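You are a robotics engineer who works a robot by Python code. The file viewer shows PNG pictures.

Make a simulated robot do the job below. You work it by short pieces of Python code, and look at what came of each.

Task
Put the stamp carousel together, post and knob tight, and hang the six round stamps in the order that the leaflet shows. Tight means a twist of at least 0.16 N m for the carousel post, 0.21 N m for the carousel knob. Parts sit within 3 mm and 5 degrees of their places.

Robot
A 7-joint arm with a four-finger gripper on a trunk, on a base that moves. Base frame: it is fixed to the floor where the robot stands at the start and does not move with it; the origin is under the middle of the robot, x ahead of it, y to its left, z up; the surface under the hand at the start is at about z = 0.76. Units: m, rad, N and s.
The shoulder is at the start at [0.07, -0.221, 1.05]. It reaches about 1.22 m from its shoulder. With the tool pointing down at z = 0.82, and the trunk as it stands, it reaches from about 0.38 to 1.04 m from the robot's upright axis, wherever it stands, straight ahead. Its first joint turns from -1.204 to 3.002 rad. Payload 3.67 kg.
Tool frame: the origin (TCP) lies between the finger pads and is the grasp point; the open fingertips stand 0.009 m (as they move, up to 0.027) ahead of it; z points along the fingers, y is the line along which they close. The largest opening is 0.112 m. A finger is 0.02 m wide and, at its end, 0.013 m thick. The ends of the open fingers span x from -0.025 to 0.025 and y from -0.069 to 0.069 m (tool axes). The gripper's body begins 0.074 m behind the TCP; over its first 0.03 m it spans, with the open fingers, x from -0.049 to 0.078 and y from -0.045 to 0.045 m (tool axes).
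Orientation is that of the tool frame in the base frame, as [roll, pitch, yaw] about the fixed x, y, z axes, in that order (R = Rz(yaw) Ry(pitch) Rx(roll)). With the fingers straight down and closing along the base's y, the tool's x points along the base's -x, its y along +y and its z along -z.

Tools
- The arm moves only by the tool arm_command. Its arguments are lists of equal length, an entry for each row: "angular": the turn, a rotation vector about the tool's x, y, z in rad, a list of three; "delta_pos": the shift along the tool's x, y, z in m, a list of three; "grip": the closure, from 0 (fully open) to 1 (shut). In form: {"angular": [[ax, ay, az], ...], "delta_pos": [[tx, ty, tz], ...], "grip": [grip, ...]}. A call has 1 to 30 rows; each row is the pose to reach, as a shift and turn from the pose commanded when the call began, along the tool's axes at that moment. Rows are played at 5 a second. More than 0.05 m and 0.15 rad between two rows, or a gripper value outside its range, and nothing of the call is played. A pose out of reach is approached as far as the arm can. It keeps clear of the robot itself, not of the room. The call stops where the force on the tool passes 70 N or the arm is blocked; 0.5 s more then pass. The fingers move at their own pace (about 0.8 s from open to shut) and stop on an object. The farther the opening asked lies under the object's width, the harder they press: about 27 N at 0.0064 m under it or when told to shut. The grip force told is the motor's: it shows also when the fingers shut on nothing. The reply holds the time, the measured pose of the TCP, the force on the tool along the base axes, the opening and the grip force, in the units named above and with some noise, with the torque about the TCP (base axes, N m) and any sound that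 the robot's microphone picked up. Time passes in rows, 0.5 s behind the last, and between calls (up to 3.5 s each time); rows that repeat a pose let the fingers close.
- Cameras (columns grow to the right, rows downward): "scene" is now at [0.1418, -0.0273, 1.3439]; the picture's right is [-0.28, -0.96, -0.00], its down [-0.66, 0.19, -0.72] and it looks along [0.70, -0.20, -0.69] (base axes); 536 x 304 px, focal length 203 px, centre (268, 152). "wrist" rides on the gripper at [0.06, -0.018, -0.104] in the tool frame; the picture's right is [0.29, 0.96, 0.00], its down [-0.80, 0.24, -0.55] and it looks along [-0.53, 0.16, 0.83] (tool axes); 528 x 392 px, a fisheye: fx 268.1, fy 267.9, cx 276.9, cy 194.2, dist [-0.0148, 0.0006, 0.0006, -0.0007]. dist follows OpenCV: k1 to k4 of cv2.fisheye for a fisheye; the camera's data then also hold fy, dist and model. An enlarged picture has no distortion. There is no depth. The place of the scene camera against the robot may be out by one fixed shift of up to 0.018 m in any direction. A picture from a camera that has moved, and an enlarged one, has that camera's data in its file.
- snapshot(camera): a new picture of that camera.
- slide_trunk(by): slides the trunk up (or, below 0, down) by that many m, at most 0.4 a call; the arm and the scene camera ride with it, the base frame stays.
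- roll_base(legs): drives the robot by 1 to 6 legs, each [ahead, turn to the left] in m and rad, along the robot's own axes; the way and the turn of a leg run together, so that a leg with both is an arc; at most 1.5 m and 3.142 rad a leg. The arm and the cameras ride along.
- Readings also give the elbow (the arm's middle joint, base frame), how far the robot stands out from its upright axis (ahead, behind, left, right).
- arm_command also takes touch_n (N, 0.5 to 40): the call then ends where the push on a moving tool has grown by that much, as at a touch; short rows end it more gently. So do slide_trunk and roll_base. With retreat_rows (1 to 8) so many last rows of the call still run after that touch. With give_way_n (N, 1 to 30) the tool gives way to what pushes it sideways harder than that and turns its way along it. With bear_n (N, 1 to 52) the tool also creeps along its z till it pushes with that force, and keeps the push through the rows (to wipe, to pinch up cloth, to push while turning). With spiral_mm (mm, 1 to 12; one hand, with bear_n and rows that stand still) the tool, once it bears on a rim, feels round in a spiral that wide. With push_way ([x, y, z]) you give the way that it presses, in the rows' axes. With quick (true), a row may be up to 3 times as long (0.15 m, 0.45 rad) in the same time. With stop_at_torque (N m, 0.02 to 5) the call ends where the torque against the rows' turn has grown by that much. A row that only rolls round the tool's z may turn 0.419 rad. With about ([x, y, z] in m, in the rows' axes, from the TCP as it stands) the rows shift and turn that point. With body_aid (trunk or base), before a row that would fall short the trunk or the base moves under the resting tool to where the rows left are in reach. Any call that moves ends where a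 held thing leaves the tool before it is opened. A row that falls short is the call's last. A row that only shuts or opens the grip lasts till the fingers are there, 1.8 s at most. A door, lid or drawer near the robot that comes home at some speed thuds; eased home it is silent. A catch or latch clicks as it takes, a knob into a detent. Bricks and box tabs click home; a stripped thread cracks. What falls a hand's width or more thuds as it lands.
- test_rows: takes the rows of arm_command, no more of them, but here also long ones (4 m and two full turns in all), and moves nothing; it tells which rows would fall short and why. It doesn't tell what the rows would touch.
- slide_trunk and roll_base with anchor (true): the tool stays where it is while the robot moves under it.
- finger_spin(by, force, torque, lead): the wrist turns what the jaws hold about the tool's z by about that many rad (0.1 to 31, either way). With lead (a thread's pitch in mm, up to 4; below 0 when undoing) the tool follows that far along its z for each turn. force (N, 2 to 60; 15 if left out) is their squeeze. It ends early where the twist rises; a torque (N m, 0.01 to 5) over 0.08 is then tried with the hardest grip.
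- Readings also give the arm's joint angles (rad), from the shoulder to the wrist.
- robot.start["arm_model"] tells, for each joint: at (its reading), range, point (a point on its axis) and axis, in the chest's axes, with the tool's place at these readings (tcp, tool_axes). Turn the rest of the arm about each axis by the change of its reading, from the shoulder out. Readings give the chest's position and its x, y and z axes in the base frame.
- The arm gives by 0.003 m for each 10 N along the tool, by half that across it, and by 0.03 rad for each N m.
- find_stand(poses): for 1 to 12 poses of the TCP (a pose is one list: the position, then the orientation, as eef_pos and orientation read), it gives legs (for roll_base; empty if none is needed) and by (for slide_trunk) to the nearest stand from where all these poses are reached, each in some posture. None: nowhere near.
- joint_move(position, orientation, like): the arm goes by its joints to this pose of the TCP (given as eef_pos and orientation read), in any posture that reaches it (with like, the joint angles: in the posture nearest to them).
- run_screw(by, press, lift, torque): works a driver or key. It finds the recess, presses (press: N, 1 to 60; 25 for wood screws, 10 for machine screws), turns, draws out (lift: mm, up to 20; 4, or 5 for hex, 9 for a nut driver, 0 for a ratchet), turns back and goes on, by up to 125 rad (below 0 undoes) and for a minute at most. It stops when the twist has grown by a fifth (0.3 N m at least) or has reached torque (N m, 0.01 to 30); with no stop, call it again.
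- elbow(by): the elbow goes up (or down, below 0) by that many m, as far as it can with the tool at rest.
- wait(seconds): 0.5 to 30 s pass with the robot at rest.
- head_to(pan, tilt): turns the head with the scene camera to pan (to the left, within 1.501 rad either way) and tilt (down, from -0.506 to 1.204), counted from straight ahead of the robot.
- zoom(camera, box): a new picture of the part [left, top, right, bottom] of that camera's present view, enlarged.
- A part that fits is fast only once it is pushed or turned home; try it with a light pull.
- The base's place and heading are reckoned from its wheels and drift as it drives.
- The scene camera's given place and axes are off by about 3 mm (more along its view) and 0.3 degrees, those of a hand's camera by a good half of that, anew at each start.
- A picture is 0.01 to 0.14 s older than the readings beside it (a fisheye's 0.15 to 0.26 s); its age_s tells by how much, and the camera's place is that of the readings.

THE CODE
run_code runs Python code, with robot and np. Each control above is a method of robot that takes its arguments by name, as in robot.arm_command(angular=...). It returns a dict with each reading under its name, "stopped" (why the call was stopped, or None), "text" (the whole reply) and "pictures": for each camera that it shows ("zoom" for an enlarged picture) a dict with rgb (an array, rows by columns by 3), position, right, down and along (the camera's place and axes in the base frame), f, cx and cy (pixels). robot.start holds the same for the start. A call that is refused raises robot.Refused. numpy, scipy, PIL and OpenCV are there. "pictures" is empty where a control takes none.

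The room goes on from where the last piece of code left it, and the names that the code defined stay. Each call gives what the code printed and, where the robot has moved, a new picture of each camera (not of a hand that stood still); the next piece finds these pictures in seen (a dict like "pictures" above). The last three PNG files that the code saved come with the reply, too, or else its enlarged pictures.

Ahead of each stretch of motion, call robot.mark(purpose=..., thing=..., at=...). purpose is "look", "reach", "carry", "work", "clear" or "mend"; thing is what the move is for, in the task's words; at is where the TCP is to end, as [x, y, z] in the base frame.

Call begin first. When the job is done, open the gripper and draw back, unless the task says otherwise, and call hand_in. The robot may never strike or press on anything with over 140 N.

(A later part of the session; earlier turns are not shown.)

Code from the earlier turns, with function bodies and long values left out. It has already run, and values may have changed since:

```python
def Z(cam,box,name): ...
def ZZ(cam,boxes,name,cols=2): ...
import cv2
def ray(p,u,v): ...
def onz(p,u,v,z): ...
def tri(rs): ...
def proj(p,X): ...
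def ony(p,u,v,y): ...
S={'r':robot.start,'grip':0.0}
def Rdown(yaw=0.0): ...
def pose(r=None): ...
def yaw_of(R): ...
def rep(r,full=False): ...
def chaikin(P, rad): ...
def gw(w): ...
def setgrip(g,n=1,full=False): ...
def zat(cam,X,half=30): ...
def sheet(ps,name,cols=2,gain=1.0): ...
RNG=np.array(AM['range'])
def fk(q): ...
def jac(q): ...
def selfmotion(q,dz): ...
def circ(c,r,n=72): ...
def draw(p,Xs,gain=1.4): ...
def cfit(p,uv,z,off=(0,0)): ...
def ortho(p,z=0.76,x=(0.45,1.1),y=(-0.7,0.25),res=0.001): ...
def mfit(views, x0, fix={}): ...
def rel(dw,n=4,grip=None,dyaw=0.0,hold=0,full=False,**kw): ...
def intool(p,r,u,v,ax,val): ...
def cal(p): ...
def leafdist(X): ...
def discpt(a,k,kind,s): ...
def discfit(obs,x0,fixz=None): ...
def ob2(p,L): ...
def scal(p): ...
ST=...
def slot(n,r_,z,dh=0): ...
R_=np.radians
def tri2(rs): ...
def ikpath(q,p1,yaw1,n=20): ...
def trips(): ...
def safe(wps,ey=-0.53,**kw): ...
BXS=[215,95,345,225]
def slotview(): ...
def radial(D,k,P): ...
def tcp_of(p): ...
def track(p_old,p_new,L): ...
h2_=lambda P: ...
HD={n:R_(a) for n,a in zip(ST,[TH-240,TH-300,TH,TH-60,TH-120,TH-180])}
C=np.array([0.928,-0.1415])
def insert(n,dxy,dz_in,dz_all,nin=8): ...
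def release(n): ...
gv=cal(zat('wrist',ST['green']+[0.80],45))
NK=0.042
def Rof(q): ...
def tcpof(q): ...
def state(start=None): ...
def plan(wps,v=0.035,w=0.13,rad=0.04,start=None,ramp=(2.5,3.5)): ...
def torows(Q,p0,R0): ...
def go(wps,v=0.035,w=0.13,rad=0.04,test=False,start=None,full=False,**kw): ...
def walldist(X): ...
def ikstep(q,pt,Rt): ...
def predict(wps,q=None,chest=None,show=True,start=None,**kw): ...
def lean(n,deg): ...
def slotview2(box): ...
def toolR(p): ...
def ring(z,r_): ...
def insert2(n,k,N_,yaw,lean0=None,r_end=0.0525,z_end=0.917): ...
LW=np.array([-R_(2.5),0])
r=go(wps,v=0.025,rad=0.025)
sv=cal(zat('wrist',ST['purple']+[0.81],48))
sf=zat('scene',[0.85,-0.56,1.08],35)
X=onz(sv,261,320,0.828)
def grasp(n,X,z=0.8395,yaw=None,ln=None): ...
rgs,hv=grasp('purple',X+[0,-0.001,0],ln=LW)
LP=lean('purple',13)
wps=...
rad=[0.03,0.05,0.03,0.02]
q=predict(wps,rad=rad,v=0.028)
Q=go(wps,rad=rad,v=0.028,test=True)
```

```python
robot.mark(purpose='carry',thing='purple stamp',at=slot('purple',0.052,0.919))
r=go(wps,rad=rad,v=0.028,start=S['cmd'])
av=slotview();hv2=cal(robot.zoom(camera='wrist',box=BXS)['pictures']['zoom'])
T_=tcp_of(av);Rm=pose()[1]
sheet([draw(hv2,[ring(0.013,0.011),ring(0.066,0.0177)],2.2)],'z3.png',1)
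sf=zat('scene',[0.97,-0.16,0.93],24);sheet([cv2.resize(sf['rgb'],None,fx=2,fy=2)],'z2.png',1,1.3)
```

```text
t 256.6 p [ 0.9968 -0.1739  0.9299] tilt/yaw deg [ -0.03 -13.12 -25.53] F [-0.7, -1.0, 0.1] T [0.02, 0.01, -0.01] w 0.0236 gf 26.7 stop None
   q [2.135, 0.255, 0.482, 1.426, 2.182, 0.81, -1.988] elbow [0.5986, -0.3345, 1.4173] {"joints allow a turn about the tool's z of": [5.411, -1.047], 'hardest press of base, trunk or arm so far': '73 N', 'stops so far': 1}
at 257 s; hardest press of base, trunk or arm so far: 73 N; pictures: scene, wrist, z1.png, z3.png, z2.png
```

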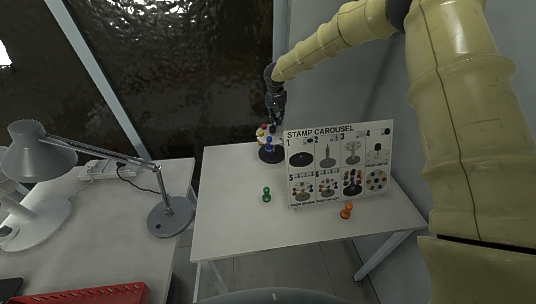

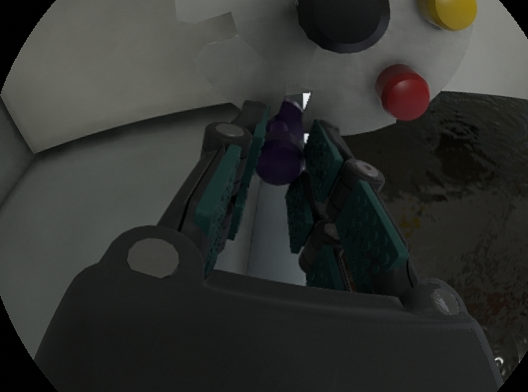

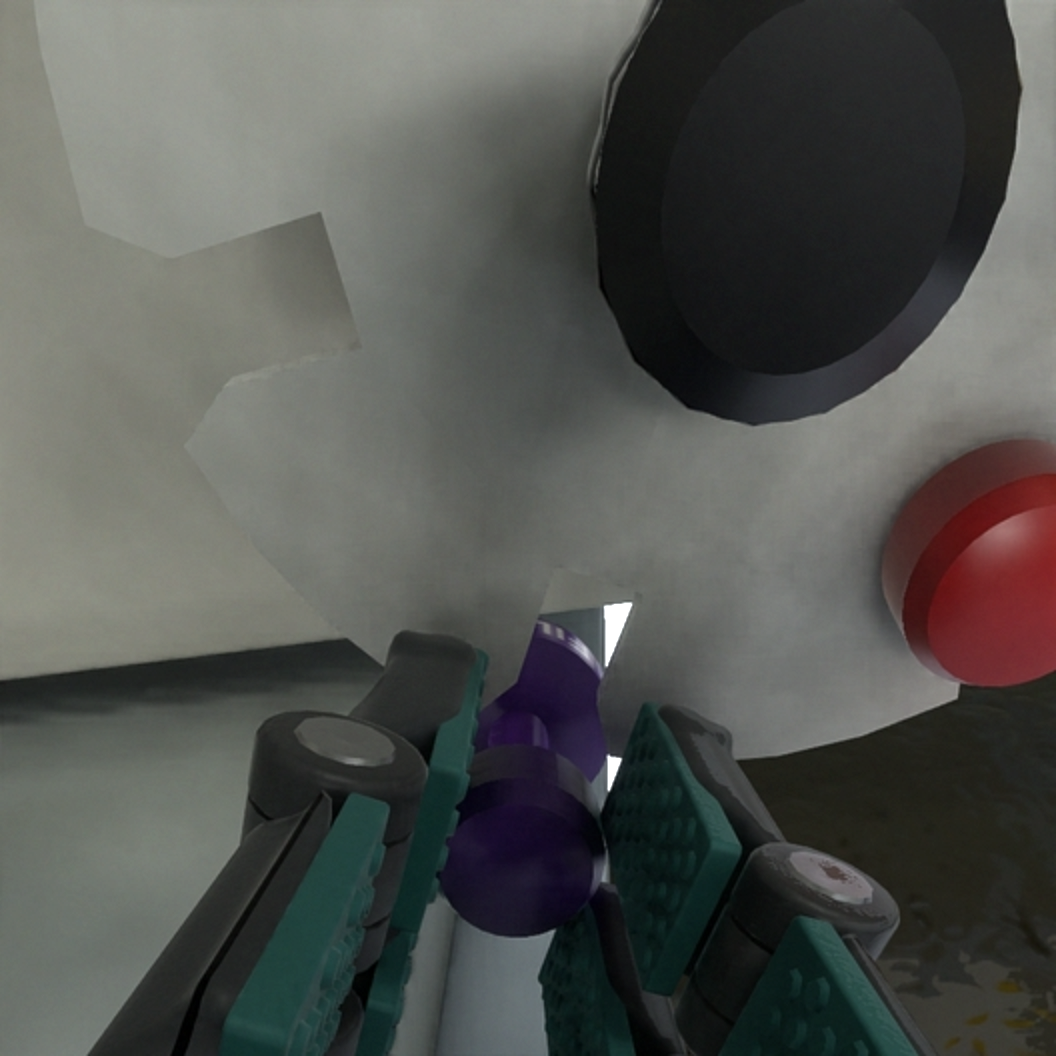

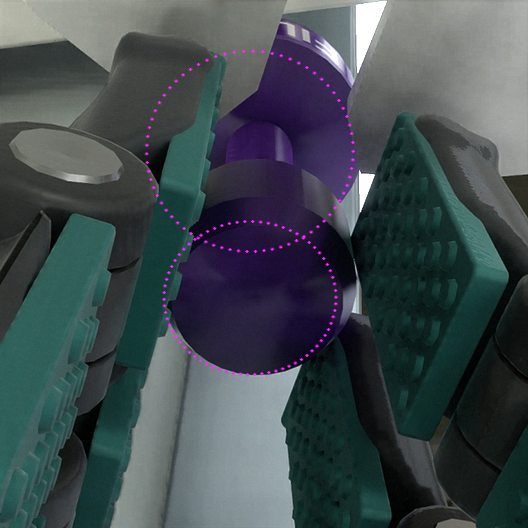

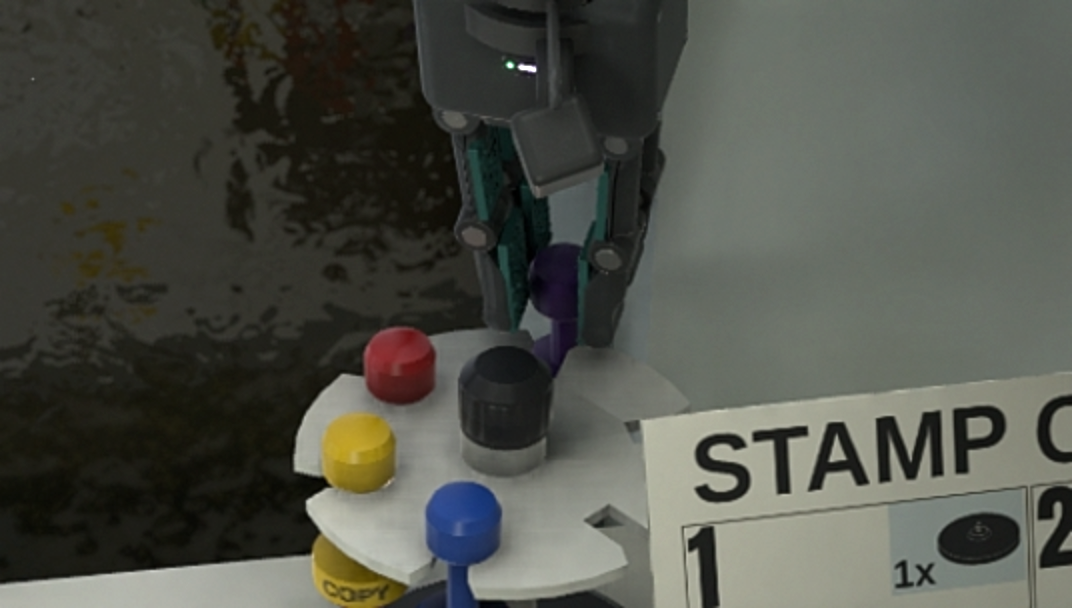

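```python
L=[(4,'i',-1,321,212),(4,'i',1,361,349),(4,'m',-1,170,258),(4,'o',-1,85,225),(4,'o',1,184,445),(4,'m',1,224,386),(5,'i',-1,554,567),(5,'i',1,642,594),(5,'m',-1,518,682),(5,'o',1,608,755),(0,'o',-1,958,701)]
D,e_=discfit(ob2(av,L),[0.928,-0.14,0.889,35]);print(D,e_)
def footintool(p,pts,z=0.066,r_=0.0177):
    Rt=toolR(p);T=tcp_of(p);q_=dict(p);q_['position']=Rt.T@(p['position']-T)
    for k in('right','down','along'):q_[k]=Rt.T@p[k]
    return mfit([(q_,pts,(0,0))],[0,0,z,r_],{2:z,3:r_})[0][:3]
def footintool(p,R,pts,z=0.066,r_=0.0177):
    T=tcp_of(p);q_=dict(p);q_['position']=R.inv().apply(p['position']-T)
    for k in('right','down','along'):q_[k]=R.inv().apply(p[k])
    return mfit([(q_,pts,(0,0))],[0,0,z,r_],{2:z,3:r_})[0][:3]
F_=footintool(hv,pose(rgs)[1],[(213,48),(262,37),(320,58),(355,100),(364,140),(345,196)]);print('foot in tool',F_)
off=np.r_[F_[:2]*0.55,NK]
N_=(T_+pose()[0])/2+Rm.apply(off);print(radial(D,5,T_+Rm.apply(off))[:2],radial(D,5,N_)[:2])
def insert2(n,k,N_,yaw,lean1=np.zeros(2),r_end=0.0525,z_end=0.917):
    rr,tt,u_,t_=radial(D,k,N_);s0_=state(S['cmd']);dxy=-(rr-r_end)*u_-tt*t_
    assert abs(tt)<0.004 and 0.075<rr<0.105
    Q=[]
    for s in list(np.linspace(0,0.95,9)[1:]):
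        Q.append(np.r_[s0_[:2]-(rr-r_end)*u_*s-tt*t_*min(1,3*s),s0_[2]+(0.926-s0_[2])*s*s,yaw,1,s0_[5:]+(lean1-s0_[5:])*s/0.95])
    for z in np.linspace(0.925,z_end,5): Q.append(np.r_[s0_[:2]+dxy,z,yaw,1,lean1])
    robot.mark(purpose='carry',thing=n+' stamp',at=slot(n,0.052,0.919))
    return rep(robot.arm_command(**torows(Q,*S['cmd']),touch_n=3))
r=insert2('purple',5,T_+Rm.apply(off),HD['purple'],lean('purple',2.7))
av=slotview()
sf=zat('scene',[0.96,-0.15,0.91],18);sheet([cv2.resize(sf['rgb'],None,fx=2,fy=2)],'z2.png',1,1.3)
```

```text
[ 0.9296 -0.1392  0.8883 34.3607] 1.1
foot in tool [0.0025 0.001  0.066 ]
(np.float64(0.08320787393070152), np.float64(-0.0012765330400214359)) (np.float64(0.0835250536092242), np.float64(-0.0014908176371565428))
t 259.9 p [ 0.9758 -0.162   0.9196] tilt/yaw deg [ -0.09  -2.92 -25.36] F [-0.1, -0.5, 0.0] T [0.0, 0.04, 0.02] w 0.0236 gf 26.8 stop stopped in row 13: the force on the tool changed by as much as was asked; the commanded pose now lies on the row's line, as far along as the tool got
   q [2.082, 0.297, 0.559, 1.375, 2.306, 0.949, -2.105] elbow [0.6015, -0.3521, 1.3894] {"joints allow a turn about the tool's z of": [5.411, -1.047], 'hardest press of base, trunk or arm so far': '73 N', 'stops so far': 1, 'stopped in row 13': "the force on the tool changed by as much as was asked; the commanded pose now lies on the row's line, as far along as the tool got"}
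at 260 s; hardest press of base, trunk or arm so far: 73 N; pictures: scene, wrist, z1.png, z2.png
```

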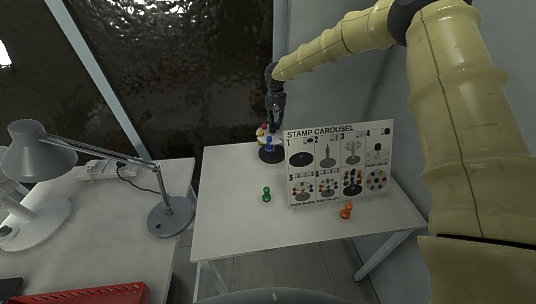

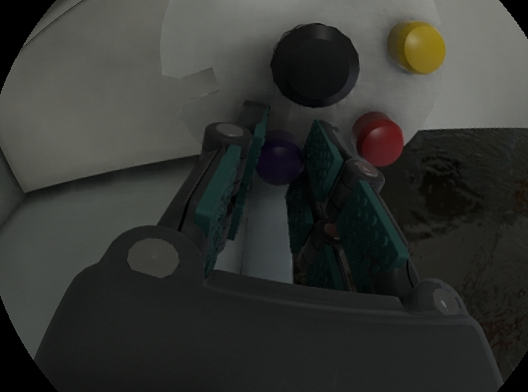

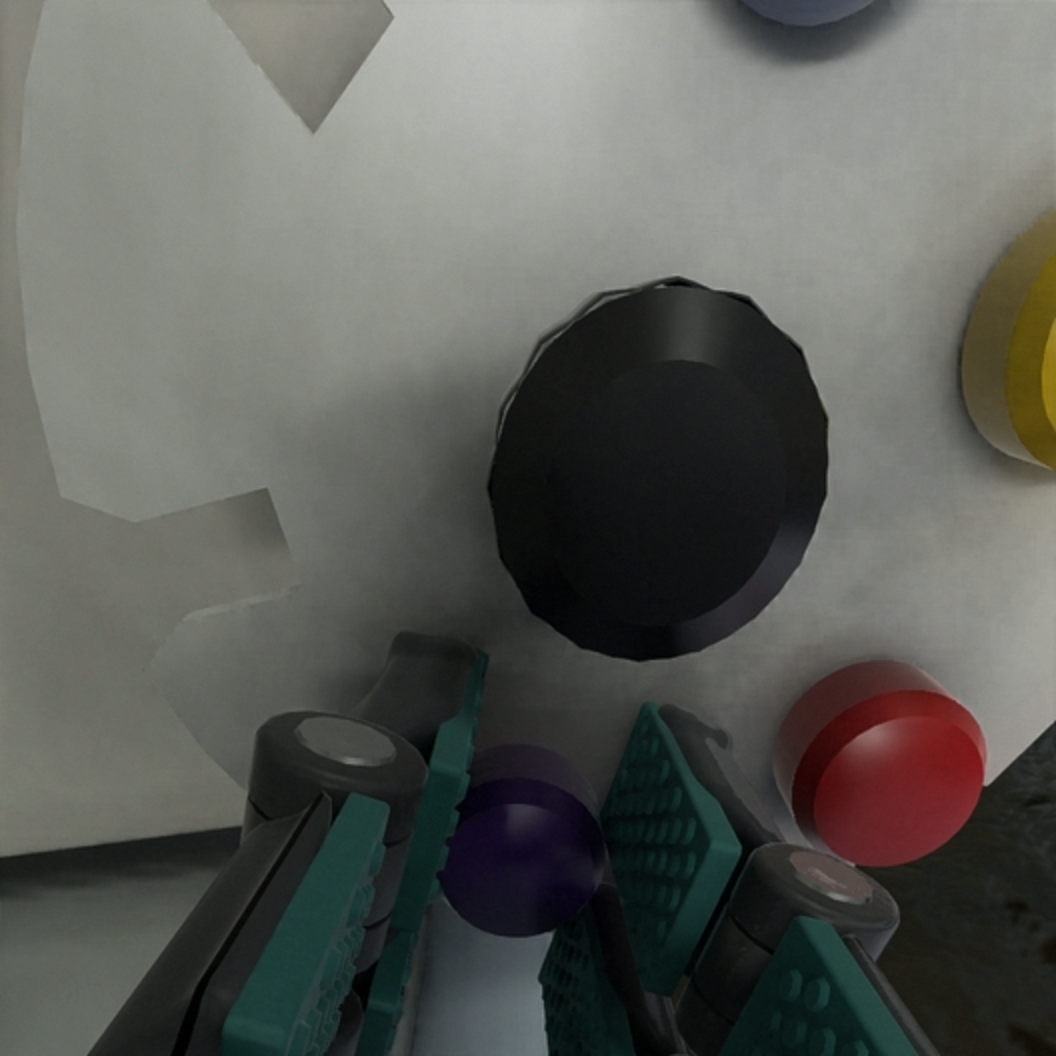

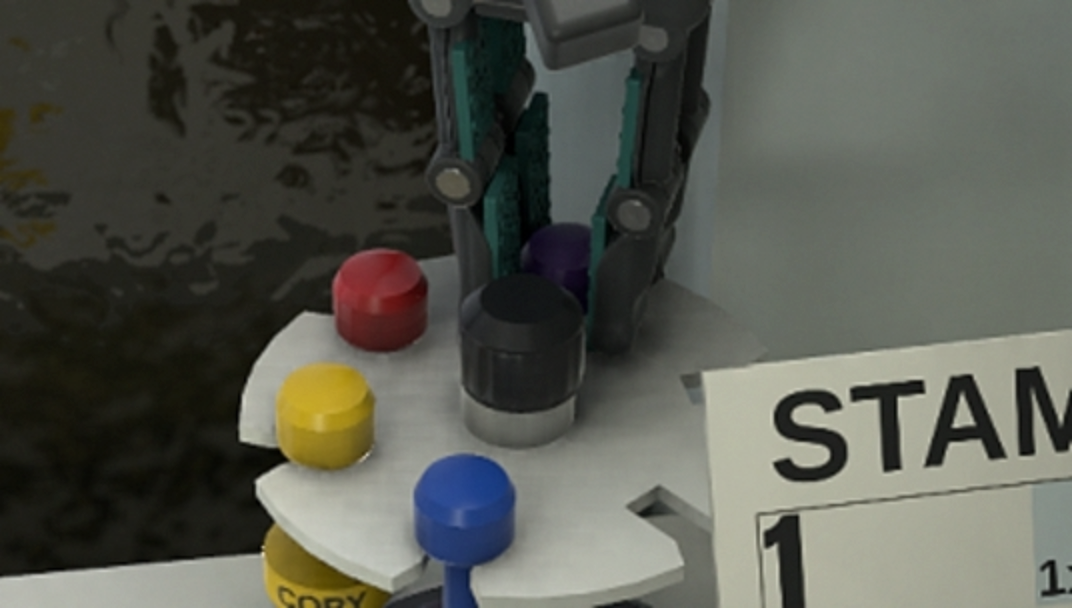

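```python
L=[(3,'i',-1,395,16),(3,'i',1,313,135),(4,'i',-1,269,488),(4,'i',1,302,592),(4,'m',-1,135,522),(4,'o',-1,61,496),(4,'m',1,182,622)]
D,e_=discfit(ob2(av,L),[0.928,-0.14,0.889,35]);T_=tcp_of(av);N_=T_+pose()[1].apply(off);rr,tt,u_,t_=radial(D,5,N_);print(D,e_,rr,tt,T_[2]-D[2])
print('red',radial(D,0,onz(av,898/2,790/2,D[2]+0.018))[:2])
assert 0.05<rr<0.054
X=onz(gv,340,344,0.828);print('green',X);ST['green']=[X[0],X[1]]
r=release('purple');s_=state()
wps=[([s_[0]-0.002,s_[1]+0.001,0.99],None,None,lean('purple',2.7)),([0.90,-0.04,0.99],R_(-60)),([0.70,-0.04,0.95],R_(-85)),(ST['green']+[0.915],R_(-88)),(ST['green']+[0.875],None,gw(0.044))]
rad=[0.022,0.05,0.04,0.02]
safe(wps,rad=rad)
robot.mark(purpose='reach',thing='green stamp',at=ST['green']+[0.84])
r=go(wps,v=0.032,rad=rad)
sv=cal(zat('wrist',ST['green']+[0.81],48));sheet([sv],'z1.png',1,1.5)
```

```text
[ 0.9292 -0.1398  0.8887 34.2992] 1.2 0.0529354240964281 0.0007071774630650359 0.030212392091701235
red (np.float64(0.05201431207881382), np.float64(0.0012702877226628253))
green [ 0.6777 -0.0789  0.828 ]
t 260.5 p [ 0.9755 -0.1607  0.9202] tilt/yaw deg [ -0.09  -2.92 -25.36] F [0.1, 0.3, 0.0] T [0.04, 0.01, -0.01] w 0.0302 gf 0.1 stop None
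   q [2.08, 0.297, 0.56, 1.374, 2.306, 0.951, -2.105] elbow [0.6054, -0.3546, 1.3878] {'mean force': [-0.14, -0.04, 0.36], "joints allow a turn about the tool's z of": [5.411, -1.047], 'hardest press of base, trunk or arm so far': '73 N', 'stops so far': 1}
  pred n 18 q [ 2.41 -0.01  0.3   2.12  2.59  0.36 -0.84] elbow [ 0.521 -0.202  1.535] | min elbow y -0.358 forearm-leaf 0.085 hand-leaf 0.032 joint margin 0.25 hand-wall 0.031 wrist-wall 0.031 |q6| 0.36 -xmax -1.029
t 264.9 p [ 0.6785 -0.0789  0.8759] tilt/yaw deg [ -0.09  -0.11 -88.04] F [-0.1, -1.0, -0.6] T [-0.01, 0.01, -0.01] w 0.043 gf 0.1 stop None
   q [2.389, 0.056, 0.353, 2.121, 2.389, 0.417, -0.67] elbow [0.5278, -0.2364, 1.5266] {"joints allow a turn about the tool's z of": [4.014, -2.793], 'hardest press of base, trunk or arm so far': '73 N', 'stops so far': 1}
at 265 s; hardest press of base, trunk or arm so far: 73 N; pictures: scene, wrist, z1.png
```

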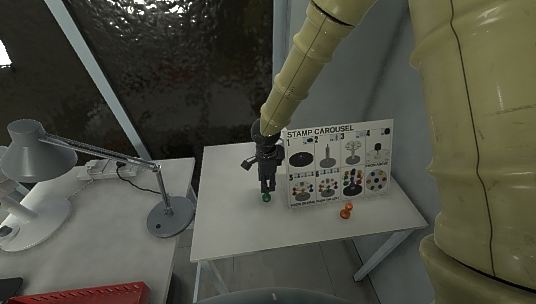

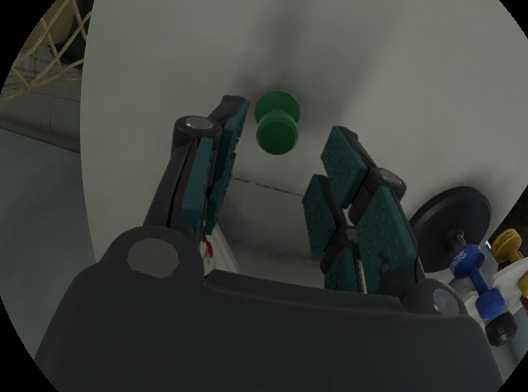

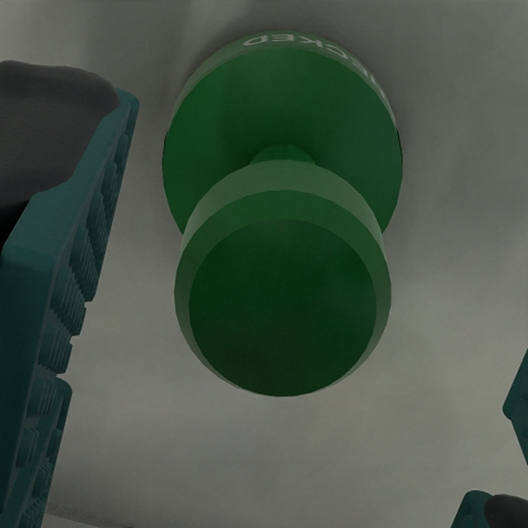

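```python
X=onz(sv,282,308,0.828);print(X);assert np.linalg.norm(X[:2]-ST['green'])<0.005
rgs,hv=grasp('green',X)
assert 0.022<rgs['grip_width']<0.027
wps=[([X[0],X[1]+0.01,0.93],None),([0.76,-0.05,1.01],HD['green']),([0.875,-0.06,1.022],None),([0.89,-0.19,1.022],None),(slot('green',0.12,1.015),None),(slot('green',0.12,0.932),None),(slot('green',0.087,0.931),None)]
rad=[0.04,0.05,0.04,0.04,0.025,0.015]
safe(wps,rad=rad,v=0.03);Q=go(wps,rad=rad,v=0.03,test=True);print(np.c_[np.hypot(*(Q[:,:2]-C).T),Q[:,2]-0.078].round(3).T)
robot.mark(purpose='carry',thing='green stamp',at=slot('green',0.052,0.919))
r=go(wps,rad=rad,v=0.03,start=S['cmd'])
av=slotview();hv2=cal(robot.zoom(camera='wrist',box=BXS)['pictures']['zoom'])
T_=tcp_of(av);Rm=pose()[1]
sheet([draw(hv2,[ring(0.013,0.011),ring(0.066,0.0177)],2.2),np.clip(hv['rgb']*2.2,0,255)],'z3.png',2)
sf=zat('scene',[0.93,-0.16,0.91],20);sheet([cv2.resize(sf['rgb'],None,fx=2,fy=2)],'z2.png',1,1.3)
```

```text
[ 0.6792 -0.0766  0.828 ]
t 267.9 p [ 0.6798 -0.0765  0.8384] tilt/yaw deg [ -0.09  -0.06 -88.04] F [-0.3, 1.2, 0.6] T [0.03, -0.01, 0.0] w 0.0237 gf 26.1 stop None
   q [2.332, 0.014, 0.323, 2.105, 2.372, 0.351, -0.649] elbow [0.5505, -0.2195, 1.5036] {'mean force': [-0.24, 0.1, 0.56], "joints allow a turn about the tool's z of": [4.014, -2.793], 'hardest press of base, trunk or arm so far': '73 N', 'stops so far': 1}
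  pred n 24 q [ 2.18  0.35  0.42  1.49  2.43  0.91 -1.18] elbow [ 0.572 -0.385  1.426] | min elbow y -0.408 forearm-leaf 0.072 hand-leaf 0.023 joint margin 0.35 hand-wall 0.053 wrist-wall 0.042 |q6| 0.36 -xmax -0.998
24 every row is in reach
[[0.257 0.257 0.258 0.256 0.245 0.228 0.209 0.188 0.164 0.139 0.115 0.087 0.061 0.045 0.046 0.059 0.078 0.1   0.119 0.12  0.119 0.101 0.089 0.087]
 [0.764 0.783 0.812 0.841 0.867 0.888 0.908 0.924 0.934 0.938 0.941 0.943 0.944 0.944 0.944 0.943 0.941 0.939 0.922 0.893 0.864 0.853 0.853 0.853]]
t 273.2 p [ 0.9341 -0.2296  0.9295] tilt/yaw deg [ -0.03  -0.06 -85.46] F [0.3, 0.2, 0.4] T [0.05, 0.03, 0.0] w 0.0237 gf 26.3 stop None
   q [2.168, 0.382, 0.466, 1.487, 2.37, 0.93, -1.148] elbow [0.5726, -0.4004, 1.4181] {"joints allow a turn about the tool's z of": [4.363, -2.094], 'hardest press of base, trunk or arm so far': '73 N', 'stops so far': 1}
at 273 s; hardest press of base, trunk or arm so far: 73 N; pictures: scene, wrist, z1.png, z3.png, z2.png
```

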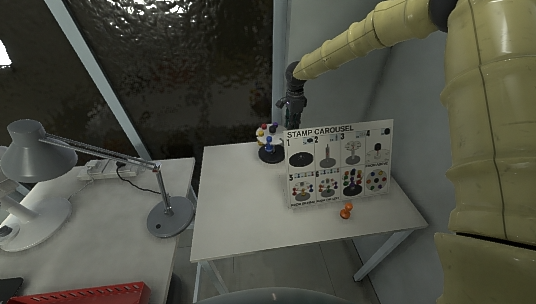

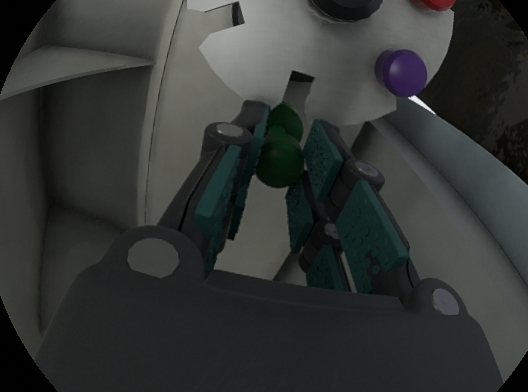

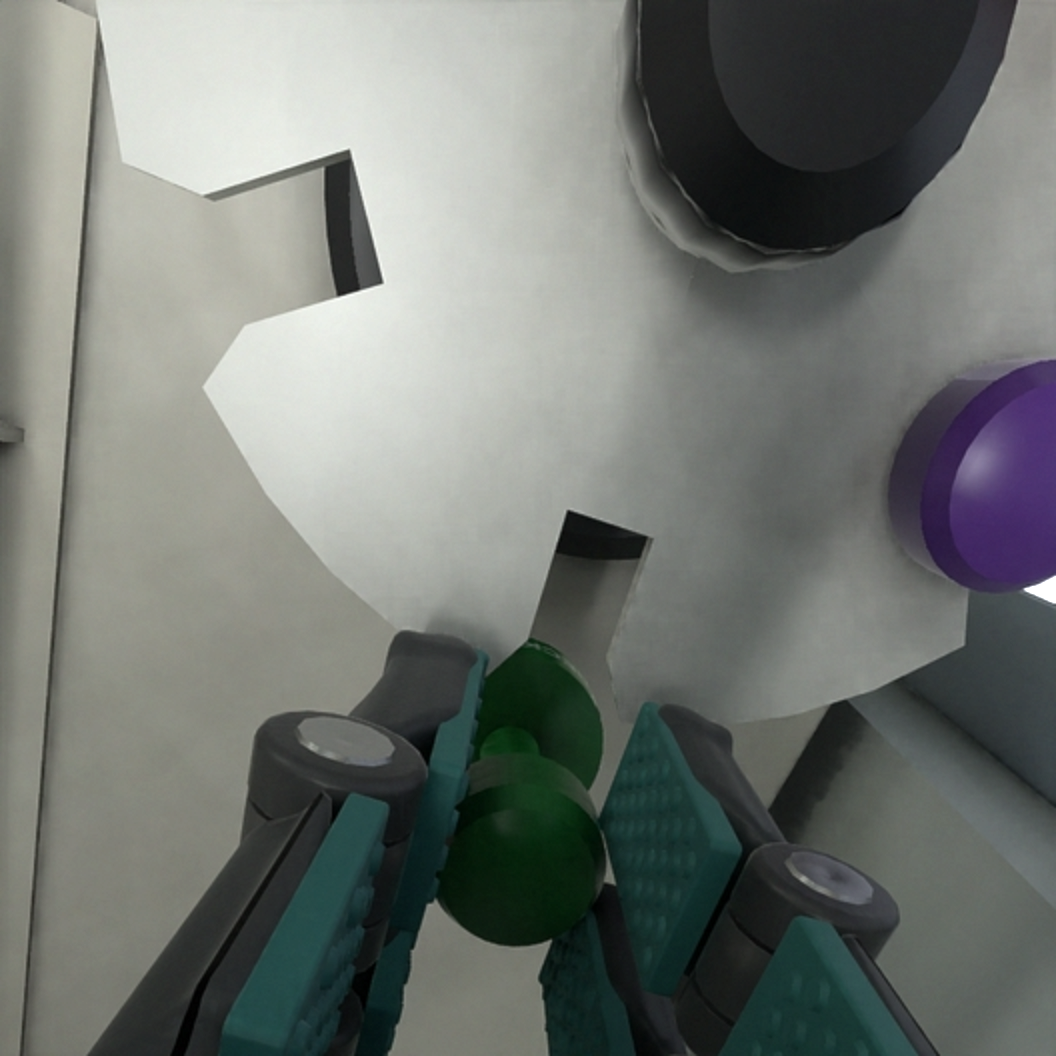

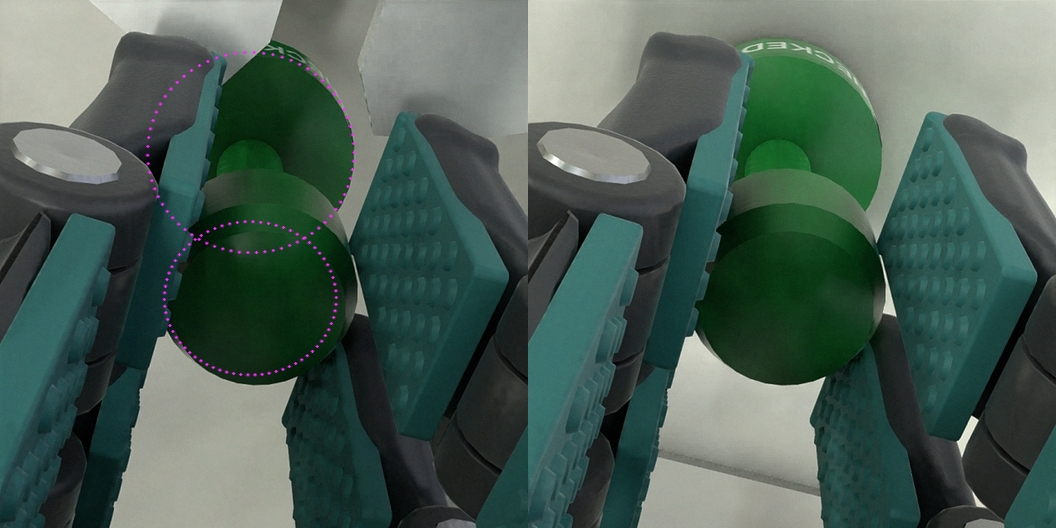

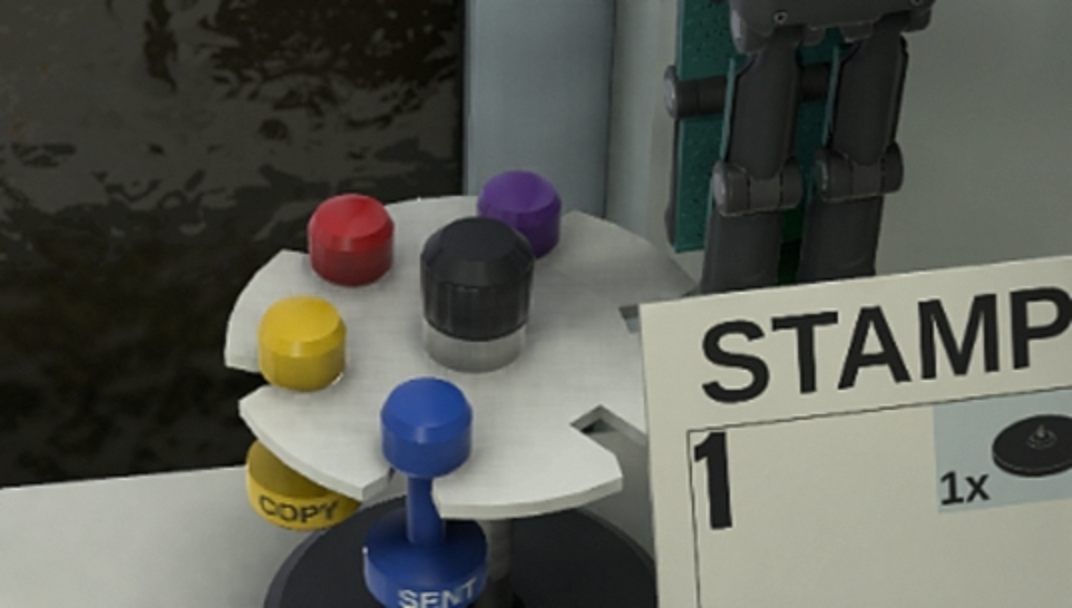

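```python
L=[(4,'i',-1,568,510),(4,'i',1,654,538),(4,'m',-1,531,641),(4,'o',1,620,720),(3,'i',-1,349,150),(3,'i',1,383,283),(3,'o',-1,122,160),(3,'m',-1,202,194),(3,'m',1,245,324),(3,'o',1,203,387),(5,'o',-1,965,645)]
D,e_=discfit(ob2(av,L),[0.928,-0.14,0.889,35]);off=np.array([-0.0004,0.0003,NK]);N_=T_+Rm.apply(off);print(D,e_,radial(D,4,N_)[:2])
r=insert2('green',4,N_,HD['green'],z_end=0.916)
av=slotview()
sf=zat('scene',[0.93,-0.16,0.91],20);sheet([cv2.resize(sf['rgb'],None,fx=2,fy=2)],'z2.png',1,1.3)
```

```text
[ 0.9273 -0.1406  0.8898 34.4953] 1.2 (np.float64(0.09070108053594053), np.float64(-0.001354363929596761))
t 276.4 p [ 0.933  -0.192   0.9175] tilt/yaw deg [ -0.03  -0.06 -85.46] F [0.1, 0.1, 0.7] T [0.0, -0.03, -0.05] w 0.0237 gf 25.8 stop stopped in row 13: the force on the tool changed by as much as was asked; the commanded pose now lies on the row's line, as far along as the tool got
   q [2.147, 0.34, 0.49, 1.489, 2.367, 0.915, -1.096] elbow [0.5832, -0.376, 1.4113] {"joints allow a turn about the tool's z of": [4.363, -2.094], 'hardest press of base, trunk or arm so far': '73 N', 'stops so far': 1, 'stopped in row 13': "the force on the tool changed by as much as was asked; the commanded pose now lies on the row's line, as far along as the tool got"}
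at 276 s; hardest press of base, trunk or arm so far: 73 N; pictures: scene, wrist, z1.png, z2.png
```

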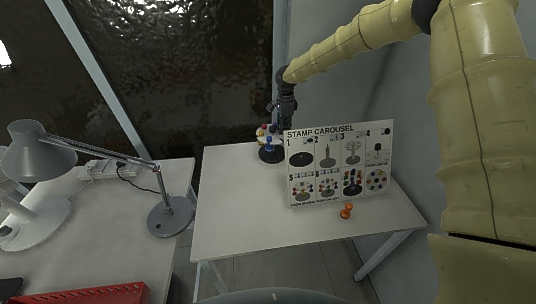

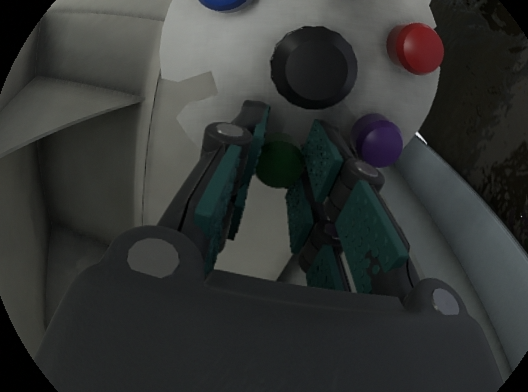

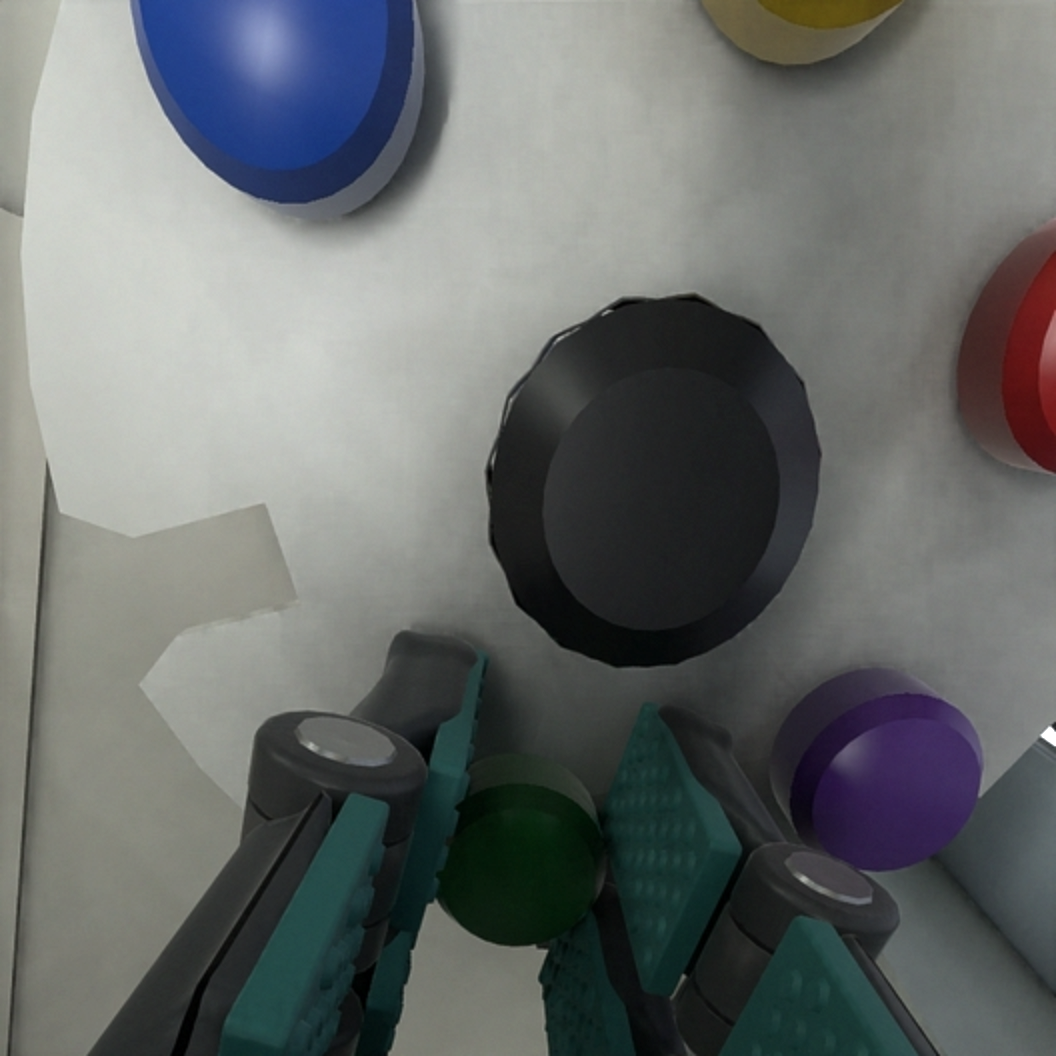

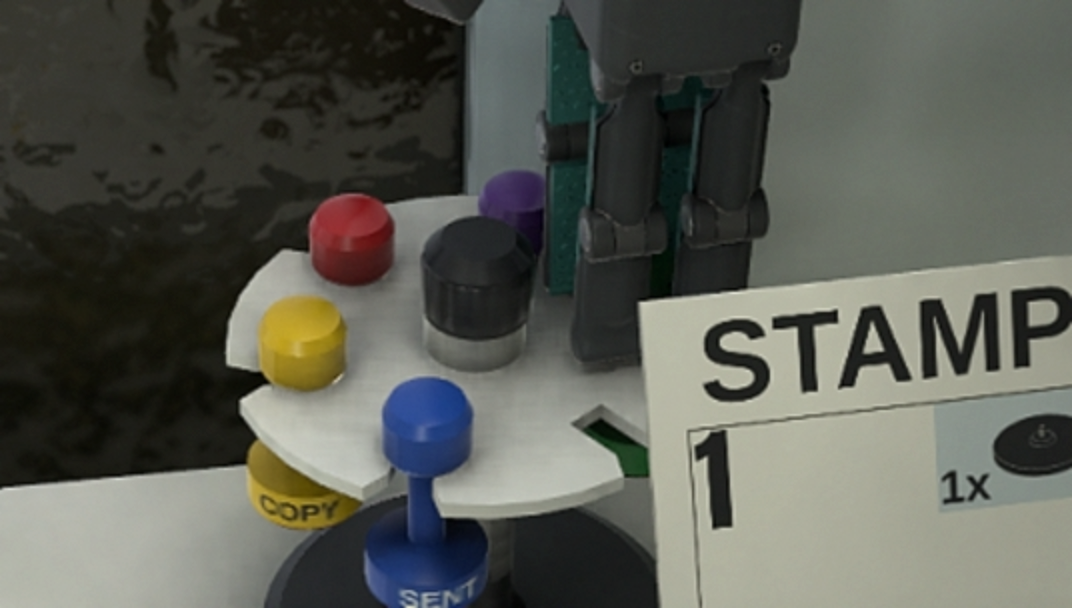

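```python
L=[(3,'i',-1,265,503),(3,'i',1,299,606),(3,'o',-1,60,512),(3,'m',-1,132,537),(3,'m',1,176,636),(3,'o',1,139,684)]
kt=mfit([(av,h2_([(543,510),(570,418),(668,367),(750,405),(779,490),(745,585),(650,630),(575,597)]),(0,0))],[0.928,-0.14,0.93,0.01055],{3:0.01055})[0];print('knob',kt)
D,e_=discfit(ob2(av,L),[0.928,-0.14,0.889,35]);T_=tcp_of(av);N_=T_+pose()[1].apply(off);print(D,e_,radial(D,4,N_)[:2],T_[2]-D[2],radial(np.r_[kt[:3],34.5],4,N_)[:2])
print('purple',radial(D,5,onz(av,896/2,795/2,D[2]+0.018))[:2])
ST['orange']=[0.565,-0.357]
RNG[4,1]=2.37
p0,_=pose()
for yw in (-145,-190):
    for name,wps in [('over',[([p0[0],p0[1],1.0],None),([0.88,-0.2,1.10],R_(-100)),([0.66,-0.33,1.10],R_((yw-100)/2)),(ST['orange']+[0.97],R_(yw)),(ST['orange']+[0.84],None)]),
      ('round',[([p0[0],p0[1],0.995],None),([0.87,-0.04,0.995],R_(-100)),([0.6,-0.06,0.95],R_((yw-100)/2)),(ST['orange']+[0.92],R_(yw)),(ST['orange']+[0.84],None)])]:
        print(name,yw,end='');q=predict(wps)
```

```text
knob [ 0.9265 -0.1419  0.9306  0.0106]
[ 0.9278 -0.1415  0.8899 34.3701] 1.0 (np.float64(0.05232626456595911), np.float64(0.0006063336644640678)) 0.028296787056134698 (np.float64(0.05203635590499693), np.float64(0.0018802427435600595))
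purple (np.float64(0.05176591062490722), np.float64(0.0014640927841245573))
over -145  pred n 24 q [ 2.5   0.44 -0.13  2.36  1.79  0.27  0.35] elbow [ 0.459 -0.446  1.523] | min elbow y -0.540 forearm-leaf 0.133 hand-leaf 0.038 joint margin 0.00 hand-wall 0.058 wrist-wall 0.048 |q6| 0.27 -xmax -0.993
round -145  pred n 28 q [ 2.47  0.3  -0.2   2.36  2.14  0.12  0.05] elbow [ 0.484 -0.38   1.535] | min elbow y -0.423 forearm-leaf 0.133 hand-leaf 0.038 joint margin 0.00 hand-wall 0.058 wrist-wall 0.048 |q6| 0.12 -xmax -0.993
over -190  pred n 25 q [ 2.47  0.27 -0.21  2.36  2.3   0.1   0.68] elbow [ 0.489 -0.368  1.537] | min elbow y -0.502 forearm-leaf 0.133 hand-leaf 0.045 joint margin 0.00 hand-wall 0.058 wrist-wall 0.048 |q6| 0.10 -xmax -0.993
round -190  pred n 28 q [ 2.46  0.27 -0.21  2.36  2.35  0.1   0.63] elbow [ 0.49  -0.365  1.537] | min elbow y -0.392 forearm-leaf 0.133 hand-leaf 0.049 joint margin 0.00 hand-wall 0.058 wrist-wall 0.048 |q6| 0.10 -xmax -0.993
at 276 s; hardest press of base, trunk or arm so far: 73 N; pictures: none, as the robot has not moved
```

```python
r=release('green');p0,_=pose()
wps=[([p0[0],p0[1],0.995],None),([0.87,-0.04,0.995],R_(-100)),([0.6,-0.055,0.95],R_(-125)),([0.575,-0.24,0.93],R_(-140),gw(0.044))]
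rad=[0.022,0.05,0.06]
safe(wps,rad=rad);go(wps,rad=rad,test=True)
robot.mark(purpose='reach',thing='orange stamp',at=ST['orange']+[0.84])
r=go(wps,rad=rad)
assert not r['stopped']
wps=[(ST['orange']+[0.91],R_(-145)),(ST['orange']+[0.875],None)]
safe(wps,ey=-0.48,rad=0.03);go(wps,rad=0.03,test=True)
r=go(wps,v=0.028,rad=0.03,start=S['cmd'])
sv=cal(zat('wrist',ST['orange']+[0.81],48));sheet([sv],'z1.png',1,1.5)
sf=zat('scene',[0.93,-0.14,0.89],18);sheet([cv2.resize(sf['rgb'],None,fx=2,fy=2)],'z2.png',1,1.3)
```

```text
t 276.9 p [ 0.9358 -0.1907  0.9172] tilt/yaw deg [ -0.03  -0.06 -85.46] F [0.0, -0.1, 0.1] T [0.0, 0.02, -0.02] w 0.0302 gf 0.1 stop None
   q [2.145, 0.339, 0.49, 1.489, 2.367, 0.915, -1.096] elbow [0.5834, -0.374, 1.4114] {'mean force': [-0.01, 0.26, 0.33], "joints allow a turn about the tool's z of": [4.363, -2.094], 'hardest press of base, trunk or arm so far': '73 N', 'stops so far': 1}
  pred n 23 q [2.64 0.26 0.08 2.41 2.28 0.35 0.08] elbow [ 0.422 -0.352  1.594] | min elbow y -0.387 forearm-leaf 0.131 hand-leaf 0.052 joint margin 0.00 hand-wall 0.056 wrist-wall 0.047 |q6| 0.35 -xmax -0.995
23 every row is in reach
t 281.8 p [ 0.5714 -0.2419  0.931 ] tilt/yaw deg [  -0.32    0.17 -140.12] F [0.5, 0.4, 1.0] T [0.04, 0.0, -0.01] w 0.0437 gf 0.1 stop None
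   q [2.651, 0.243, 0.063, 2.417, 2.337, 0.335, 0.023] elbow [0.4205, -0.343, 1.5986] {"joints allow a turn about the tool's z of": [3.491, -3.491], 'hardest press of base, trunk or arm so far': '73 N', 'stops so far': 1}
  pred n 8 q [ 2.57  0.34 -0.19  2.37  2.22  0.22 -0.05] elbow [ 0.444 -0.399  1.561] | min elbow y -0.411 forearm-leaf 0.164 hand-leaf 0.056 joint margin 0.04 hand-wall 0.240 wrist-wall 0.238 |q6| 0.22 -xmax -0.636
8 every row is in reach
t 284.0 p [ 0.5622 -0.358   0.8755] tilt/yaw deg [  -0.26    0.4  -144.76] F [-0.3, -0.4, 0.0] T [0.01, -0.01, 0.0] w 0.0437 gf 0.0 stop None
   q [2.571, 0.342, -0.195, 2.382, 2.21, 0.206, -0.042] elbow [0.4415, -0.4024, 1.5617] {"joints allow a turn about the tool's z of": [3.665, -3.316], 'hardest press of base, trunk or arm so far': '73 N', 'stops so far': 1}
at 284 s; hardest press of base, trunk or arm so far: 73 N; pictures: scene, wrist, z1.png, z2.png
```

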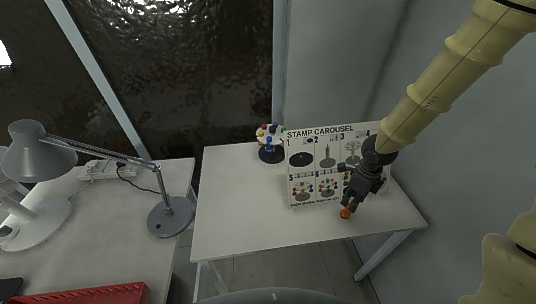

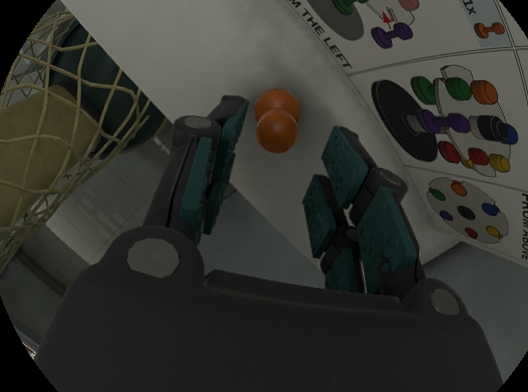

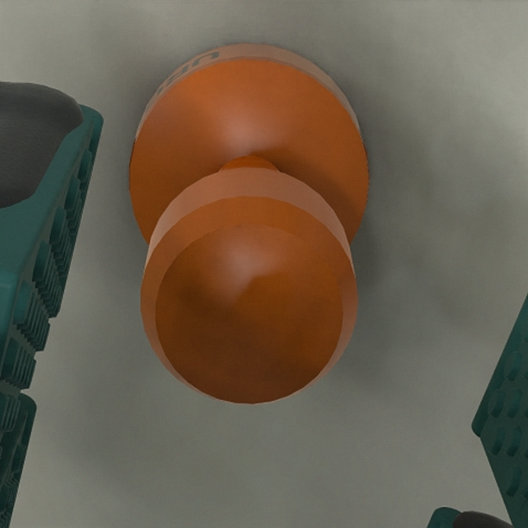

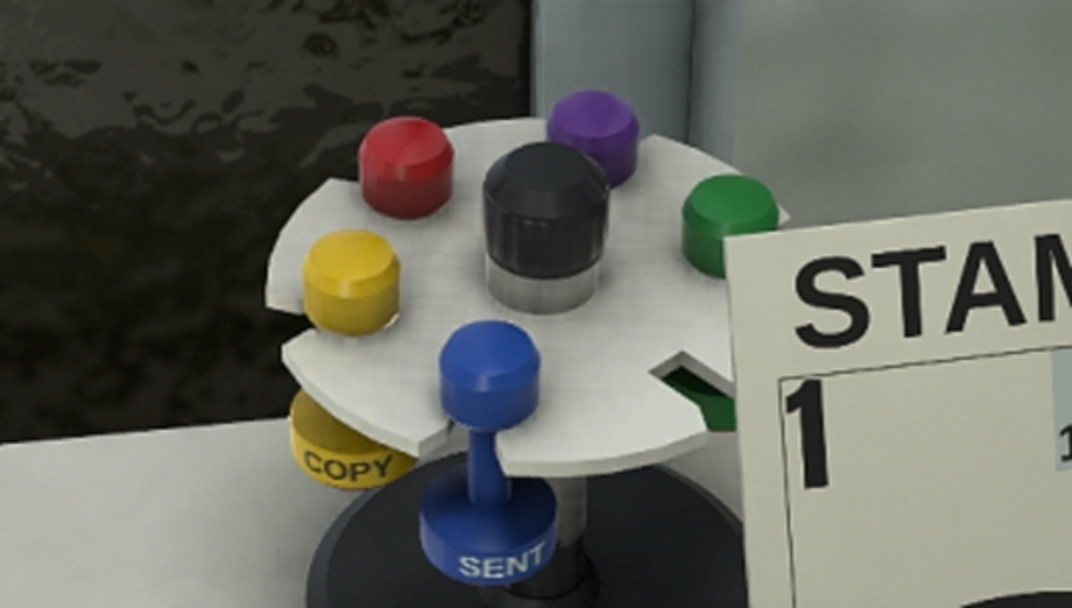

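```python
X=onz(sv,249,314,0.828);print(X);assert np.linalg.norm(X[:2]-ST['orange'])<0.005
lf=robot.zoom(camera='wrist',box=[415,165,525,255])['pictures']['zoom']
rgs,hv=grasp('orange',X)
sheet([hv,lf],'z1.png',2,1.8)
LO=lean('orange',11)
wps=[([X[0],X[1]+0.015,0.90],HD['orange']),([0.585,-0.05,0.93],None),([0.76,-0.04,1.01],None),([0.88,-0.06,1.022],None),([0.875,-0.16,1.022],None,None,LO*0.6),(slot('orange',0.108,1.015,12),None,None,LO),(slot('orange',0.108,0.932,12),None,None,LO),(slot('orange',0.086,0.931),None,None,LO)]
rad=[0.03,0.06,0.05,0.04,0.03,0.02,0.012]
safe(wps,rad=rad,v=0.032);Q=go(wps,rad=rad,v=0.032,test=True);print(np.c_[np.hypot(*(Q[:,:2]-C).T),Q[:,2]-0.078].round(3).T)
```

```text
[ 0.5643 -0.3554  0.828 ]
t 286.2 p [ 0.564  -0.3549  0.8391] tilt/yaw deg [  -0.03   -0.06 -144.88] F [-0.1, 0.3, 1.4] T [0.01, 0.03, -0.01] w 0.024 gf 25.9 stop None
   q [2.468, 0.284, -0.201, 2.361, 2.187, 0.11, 0.005] elbow [0.4863, -0.3754, 1.5361] {'mean force': [0.22, -0.26, 0.32], "joints allow a turn about the tool's z of": [3.665, -3.316], 'hardest press of base, trunk or arm so far': '73 N', 'stops so far': 1}
  pred n 31 q [2.18 0.35 0.53 1.59 2.32 1.09 0.05] elbow [ 0.573 -0.38   1.427] | min elbow y -0.405 forearm-leaf 0.114 hand-leaf 0.040 joint margin 0.00 hand-wall 0.099 wrist-wall 0.086 |q6| 0.12 -xmax -0.959
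31 every row is in reach
[[0.421 0.419 0.413 0.398 0.384 0.371 0.362 0.355 0.35  0.349 0.347 0.337 0.315 0.288 0.262 0.236 0.209 0.182 0.154 0.127 0.098 0.069 0.054 0.057 0.078 0.104
  0.108 0.108 0.096 0.087 0.086]
 [0.765 0.785 0.813 0.825 0.829 0.832 0.835 0.838 0.842 0.845 0.849 0.858 0.871 0.885 0.898 0.911 0.923 0.931 0.937 0.94  0.943 0.944 0.944 0.943 0.941 0.932
  0.9   0.869 0.853 0.853 0.853]]
at 286 s; hardest press of base, trunk or arm so far: 73 N; pictures: scene, wrist, z1.png
```

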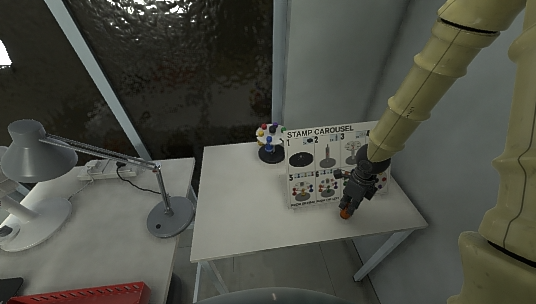

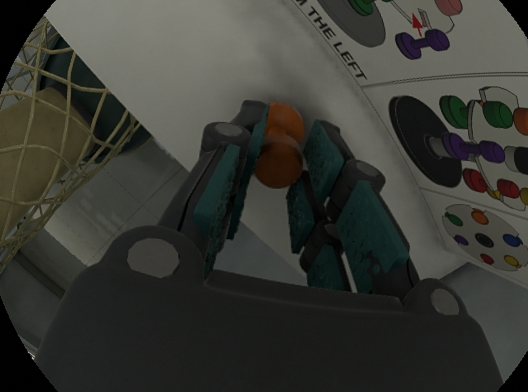

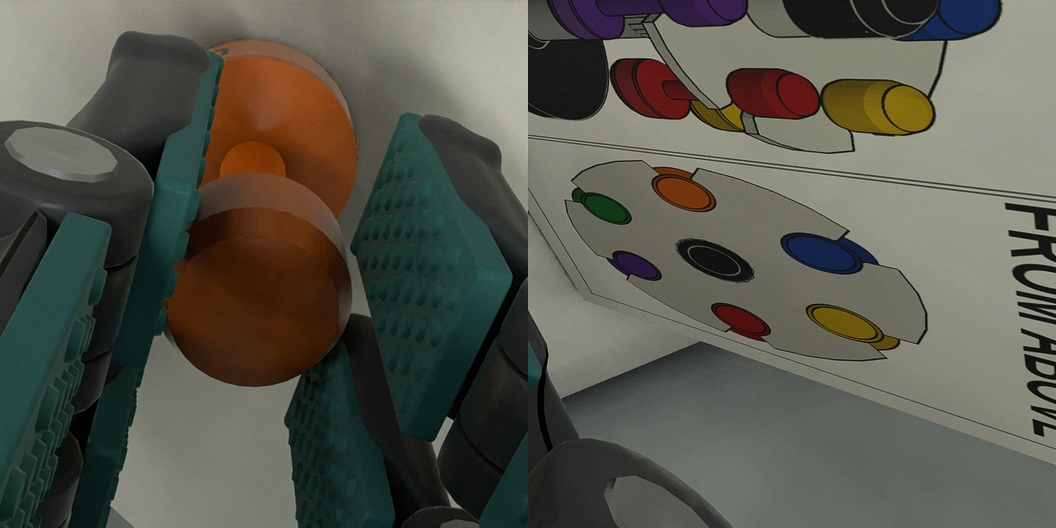

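```python
robot.mark(purpose='carry',thing='orange stamp',at=slot('orange',0.052,0.919))
r=go(wps,rad=rad,v=0.0335,start=S['cmd'])
av=slotview();hv2=cal(robot.zoom(camera='wrist',box=BXS)['pictures']['zoom'])
T_=tcp_of(av);Rm=pose()[1]
sheet([draw(hv2,[ring(0.013,0.011),ring(0.066,0.0177)],2.0)],'z3.png',1)
sf=zat('scene',[0.90,-0.16,0.93],24);sheet([cv2.resize(sf['rgb'],None,fx=2,fy=2)],'z2.png',1,1.3)
```

```text
t 292.6 p [ 0.8652 -0.1859  0.9285] tilt/yaw deg [   0.38  -11.23 -145.97] F [0.0, -0.1, -0.7] T [0.01, 0.01, -0.02] w 0.024 gf 25.1 stop None
   q [2.203, 0.298, 0.463, 1.588, 2.389, 1.054, 0.014] elbow [0.5706, -0.3593, 1.4394] {"joints allow a turn about the tool's z of": [3.316, -3.142], 'hardest press of base, trunk or arm so far': '73 N', 'stops so far': 1}
at 293 s; hardest press of base, trunk or arm so far: 73 N; pictures: scene, wrist, z1.png, z3.png, z2.png
```

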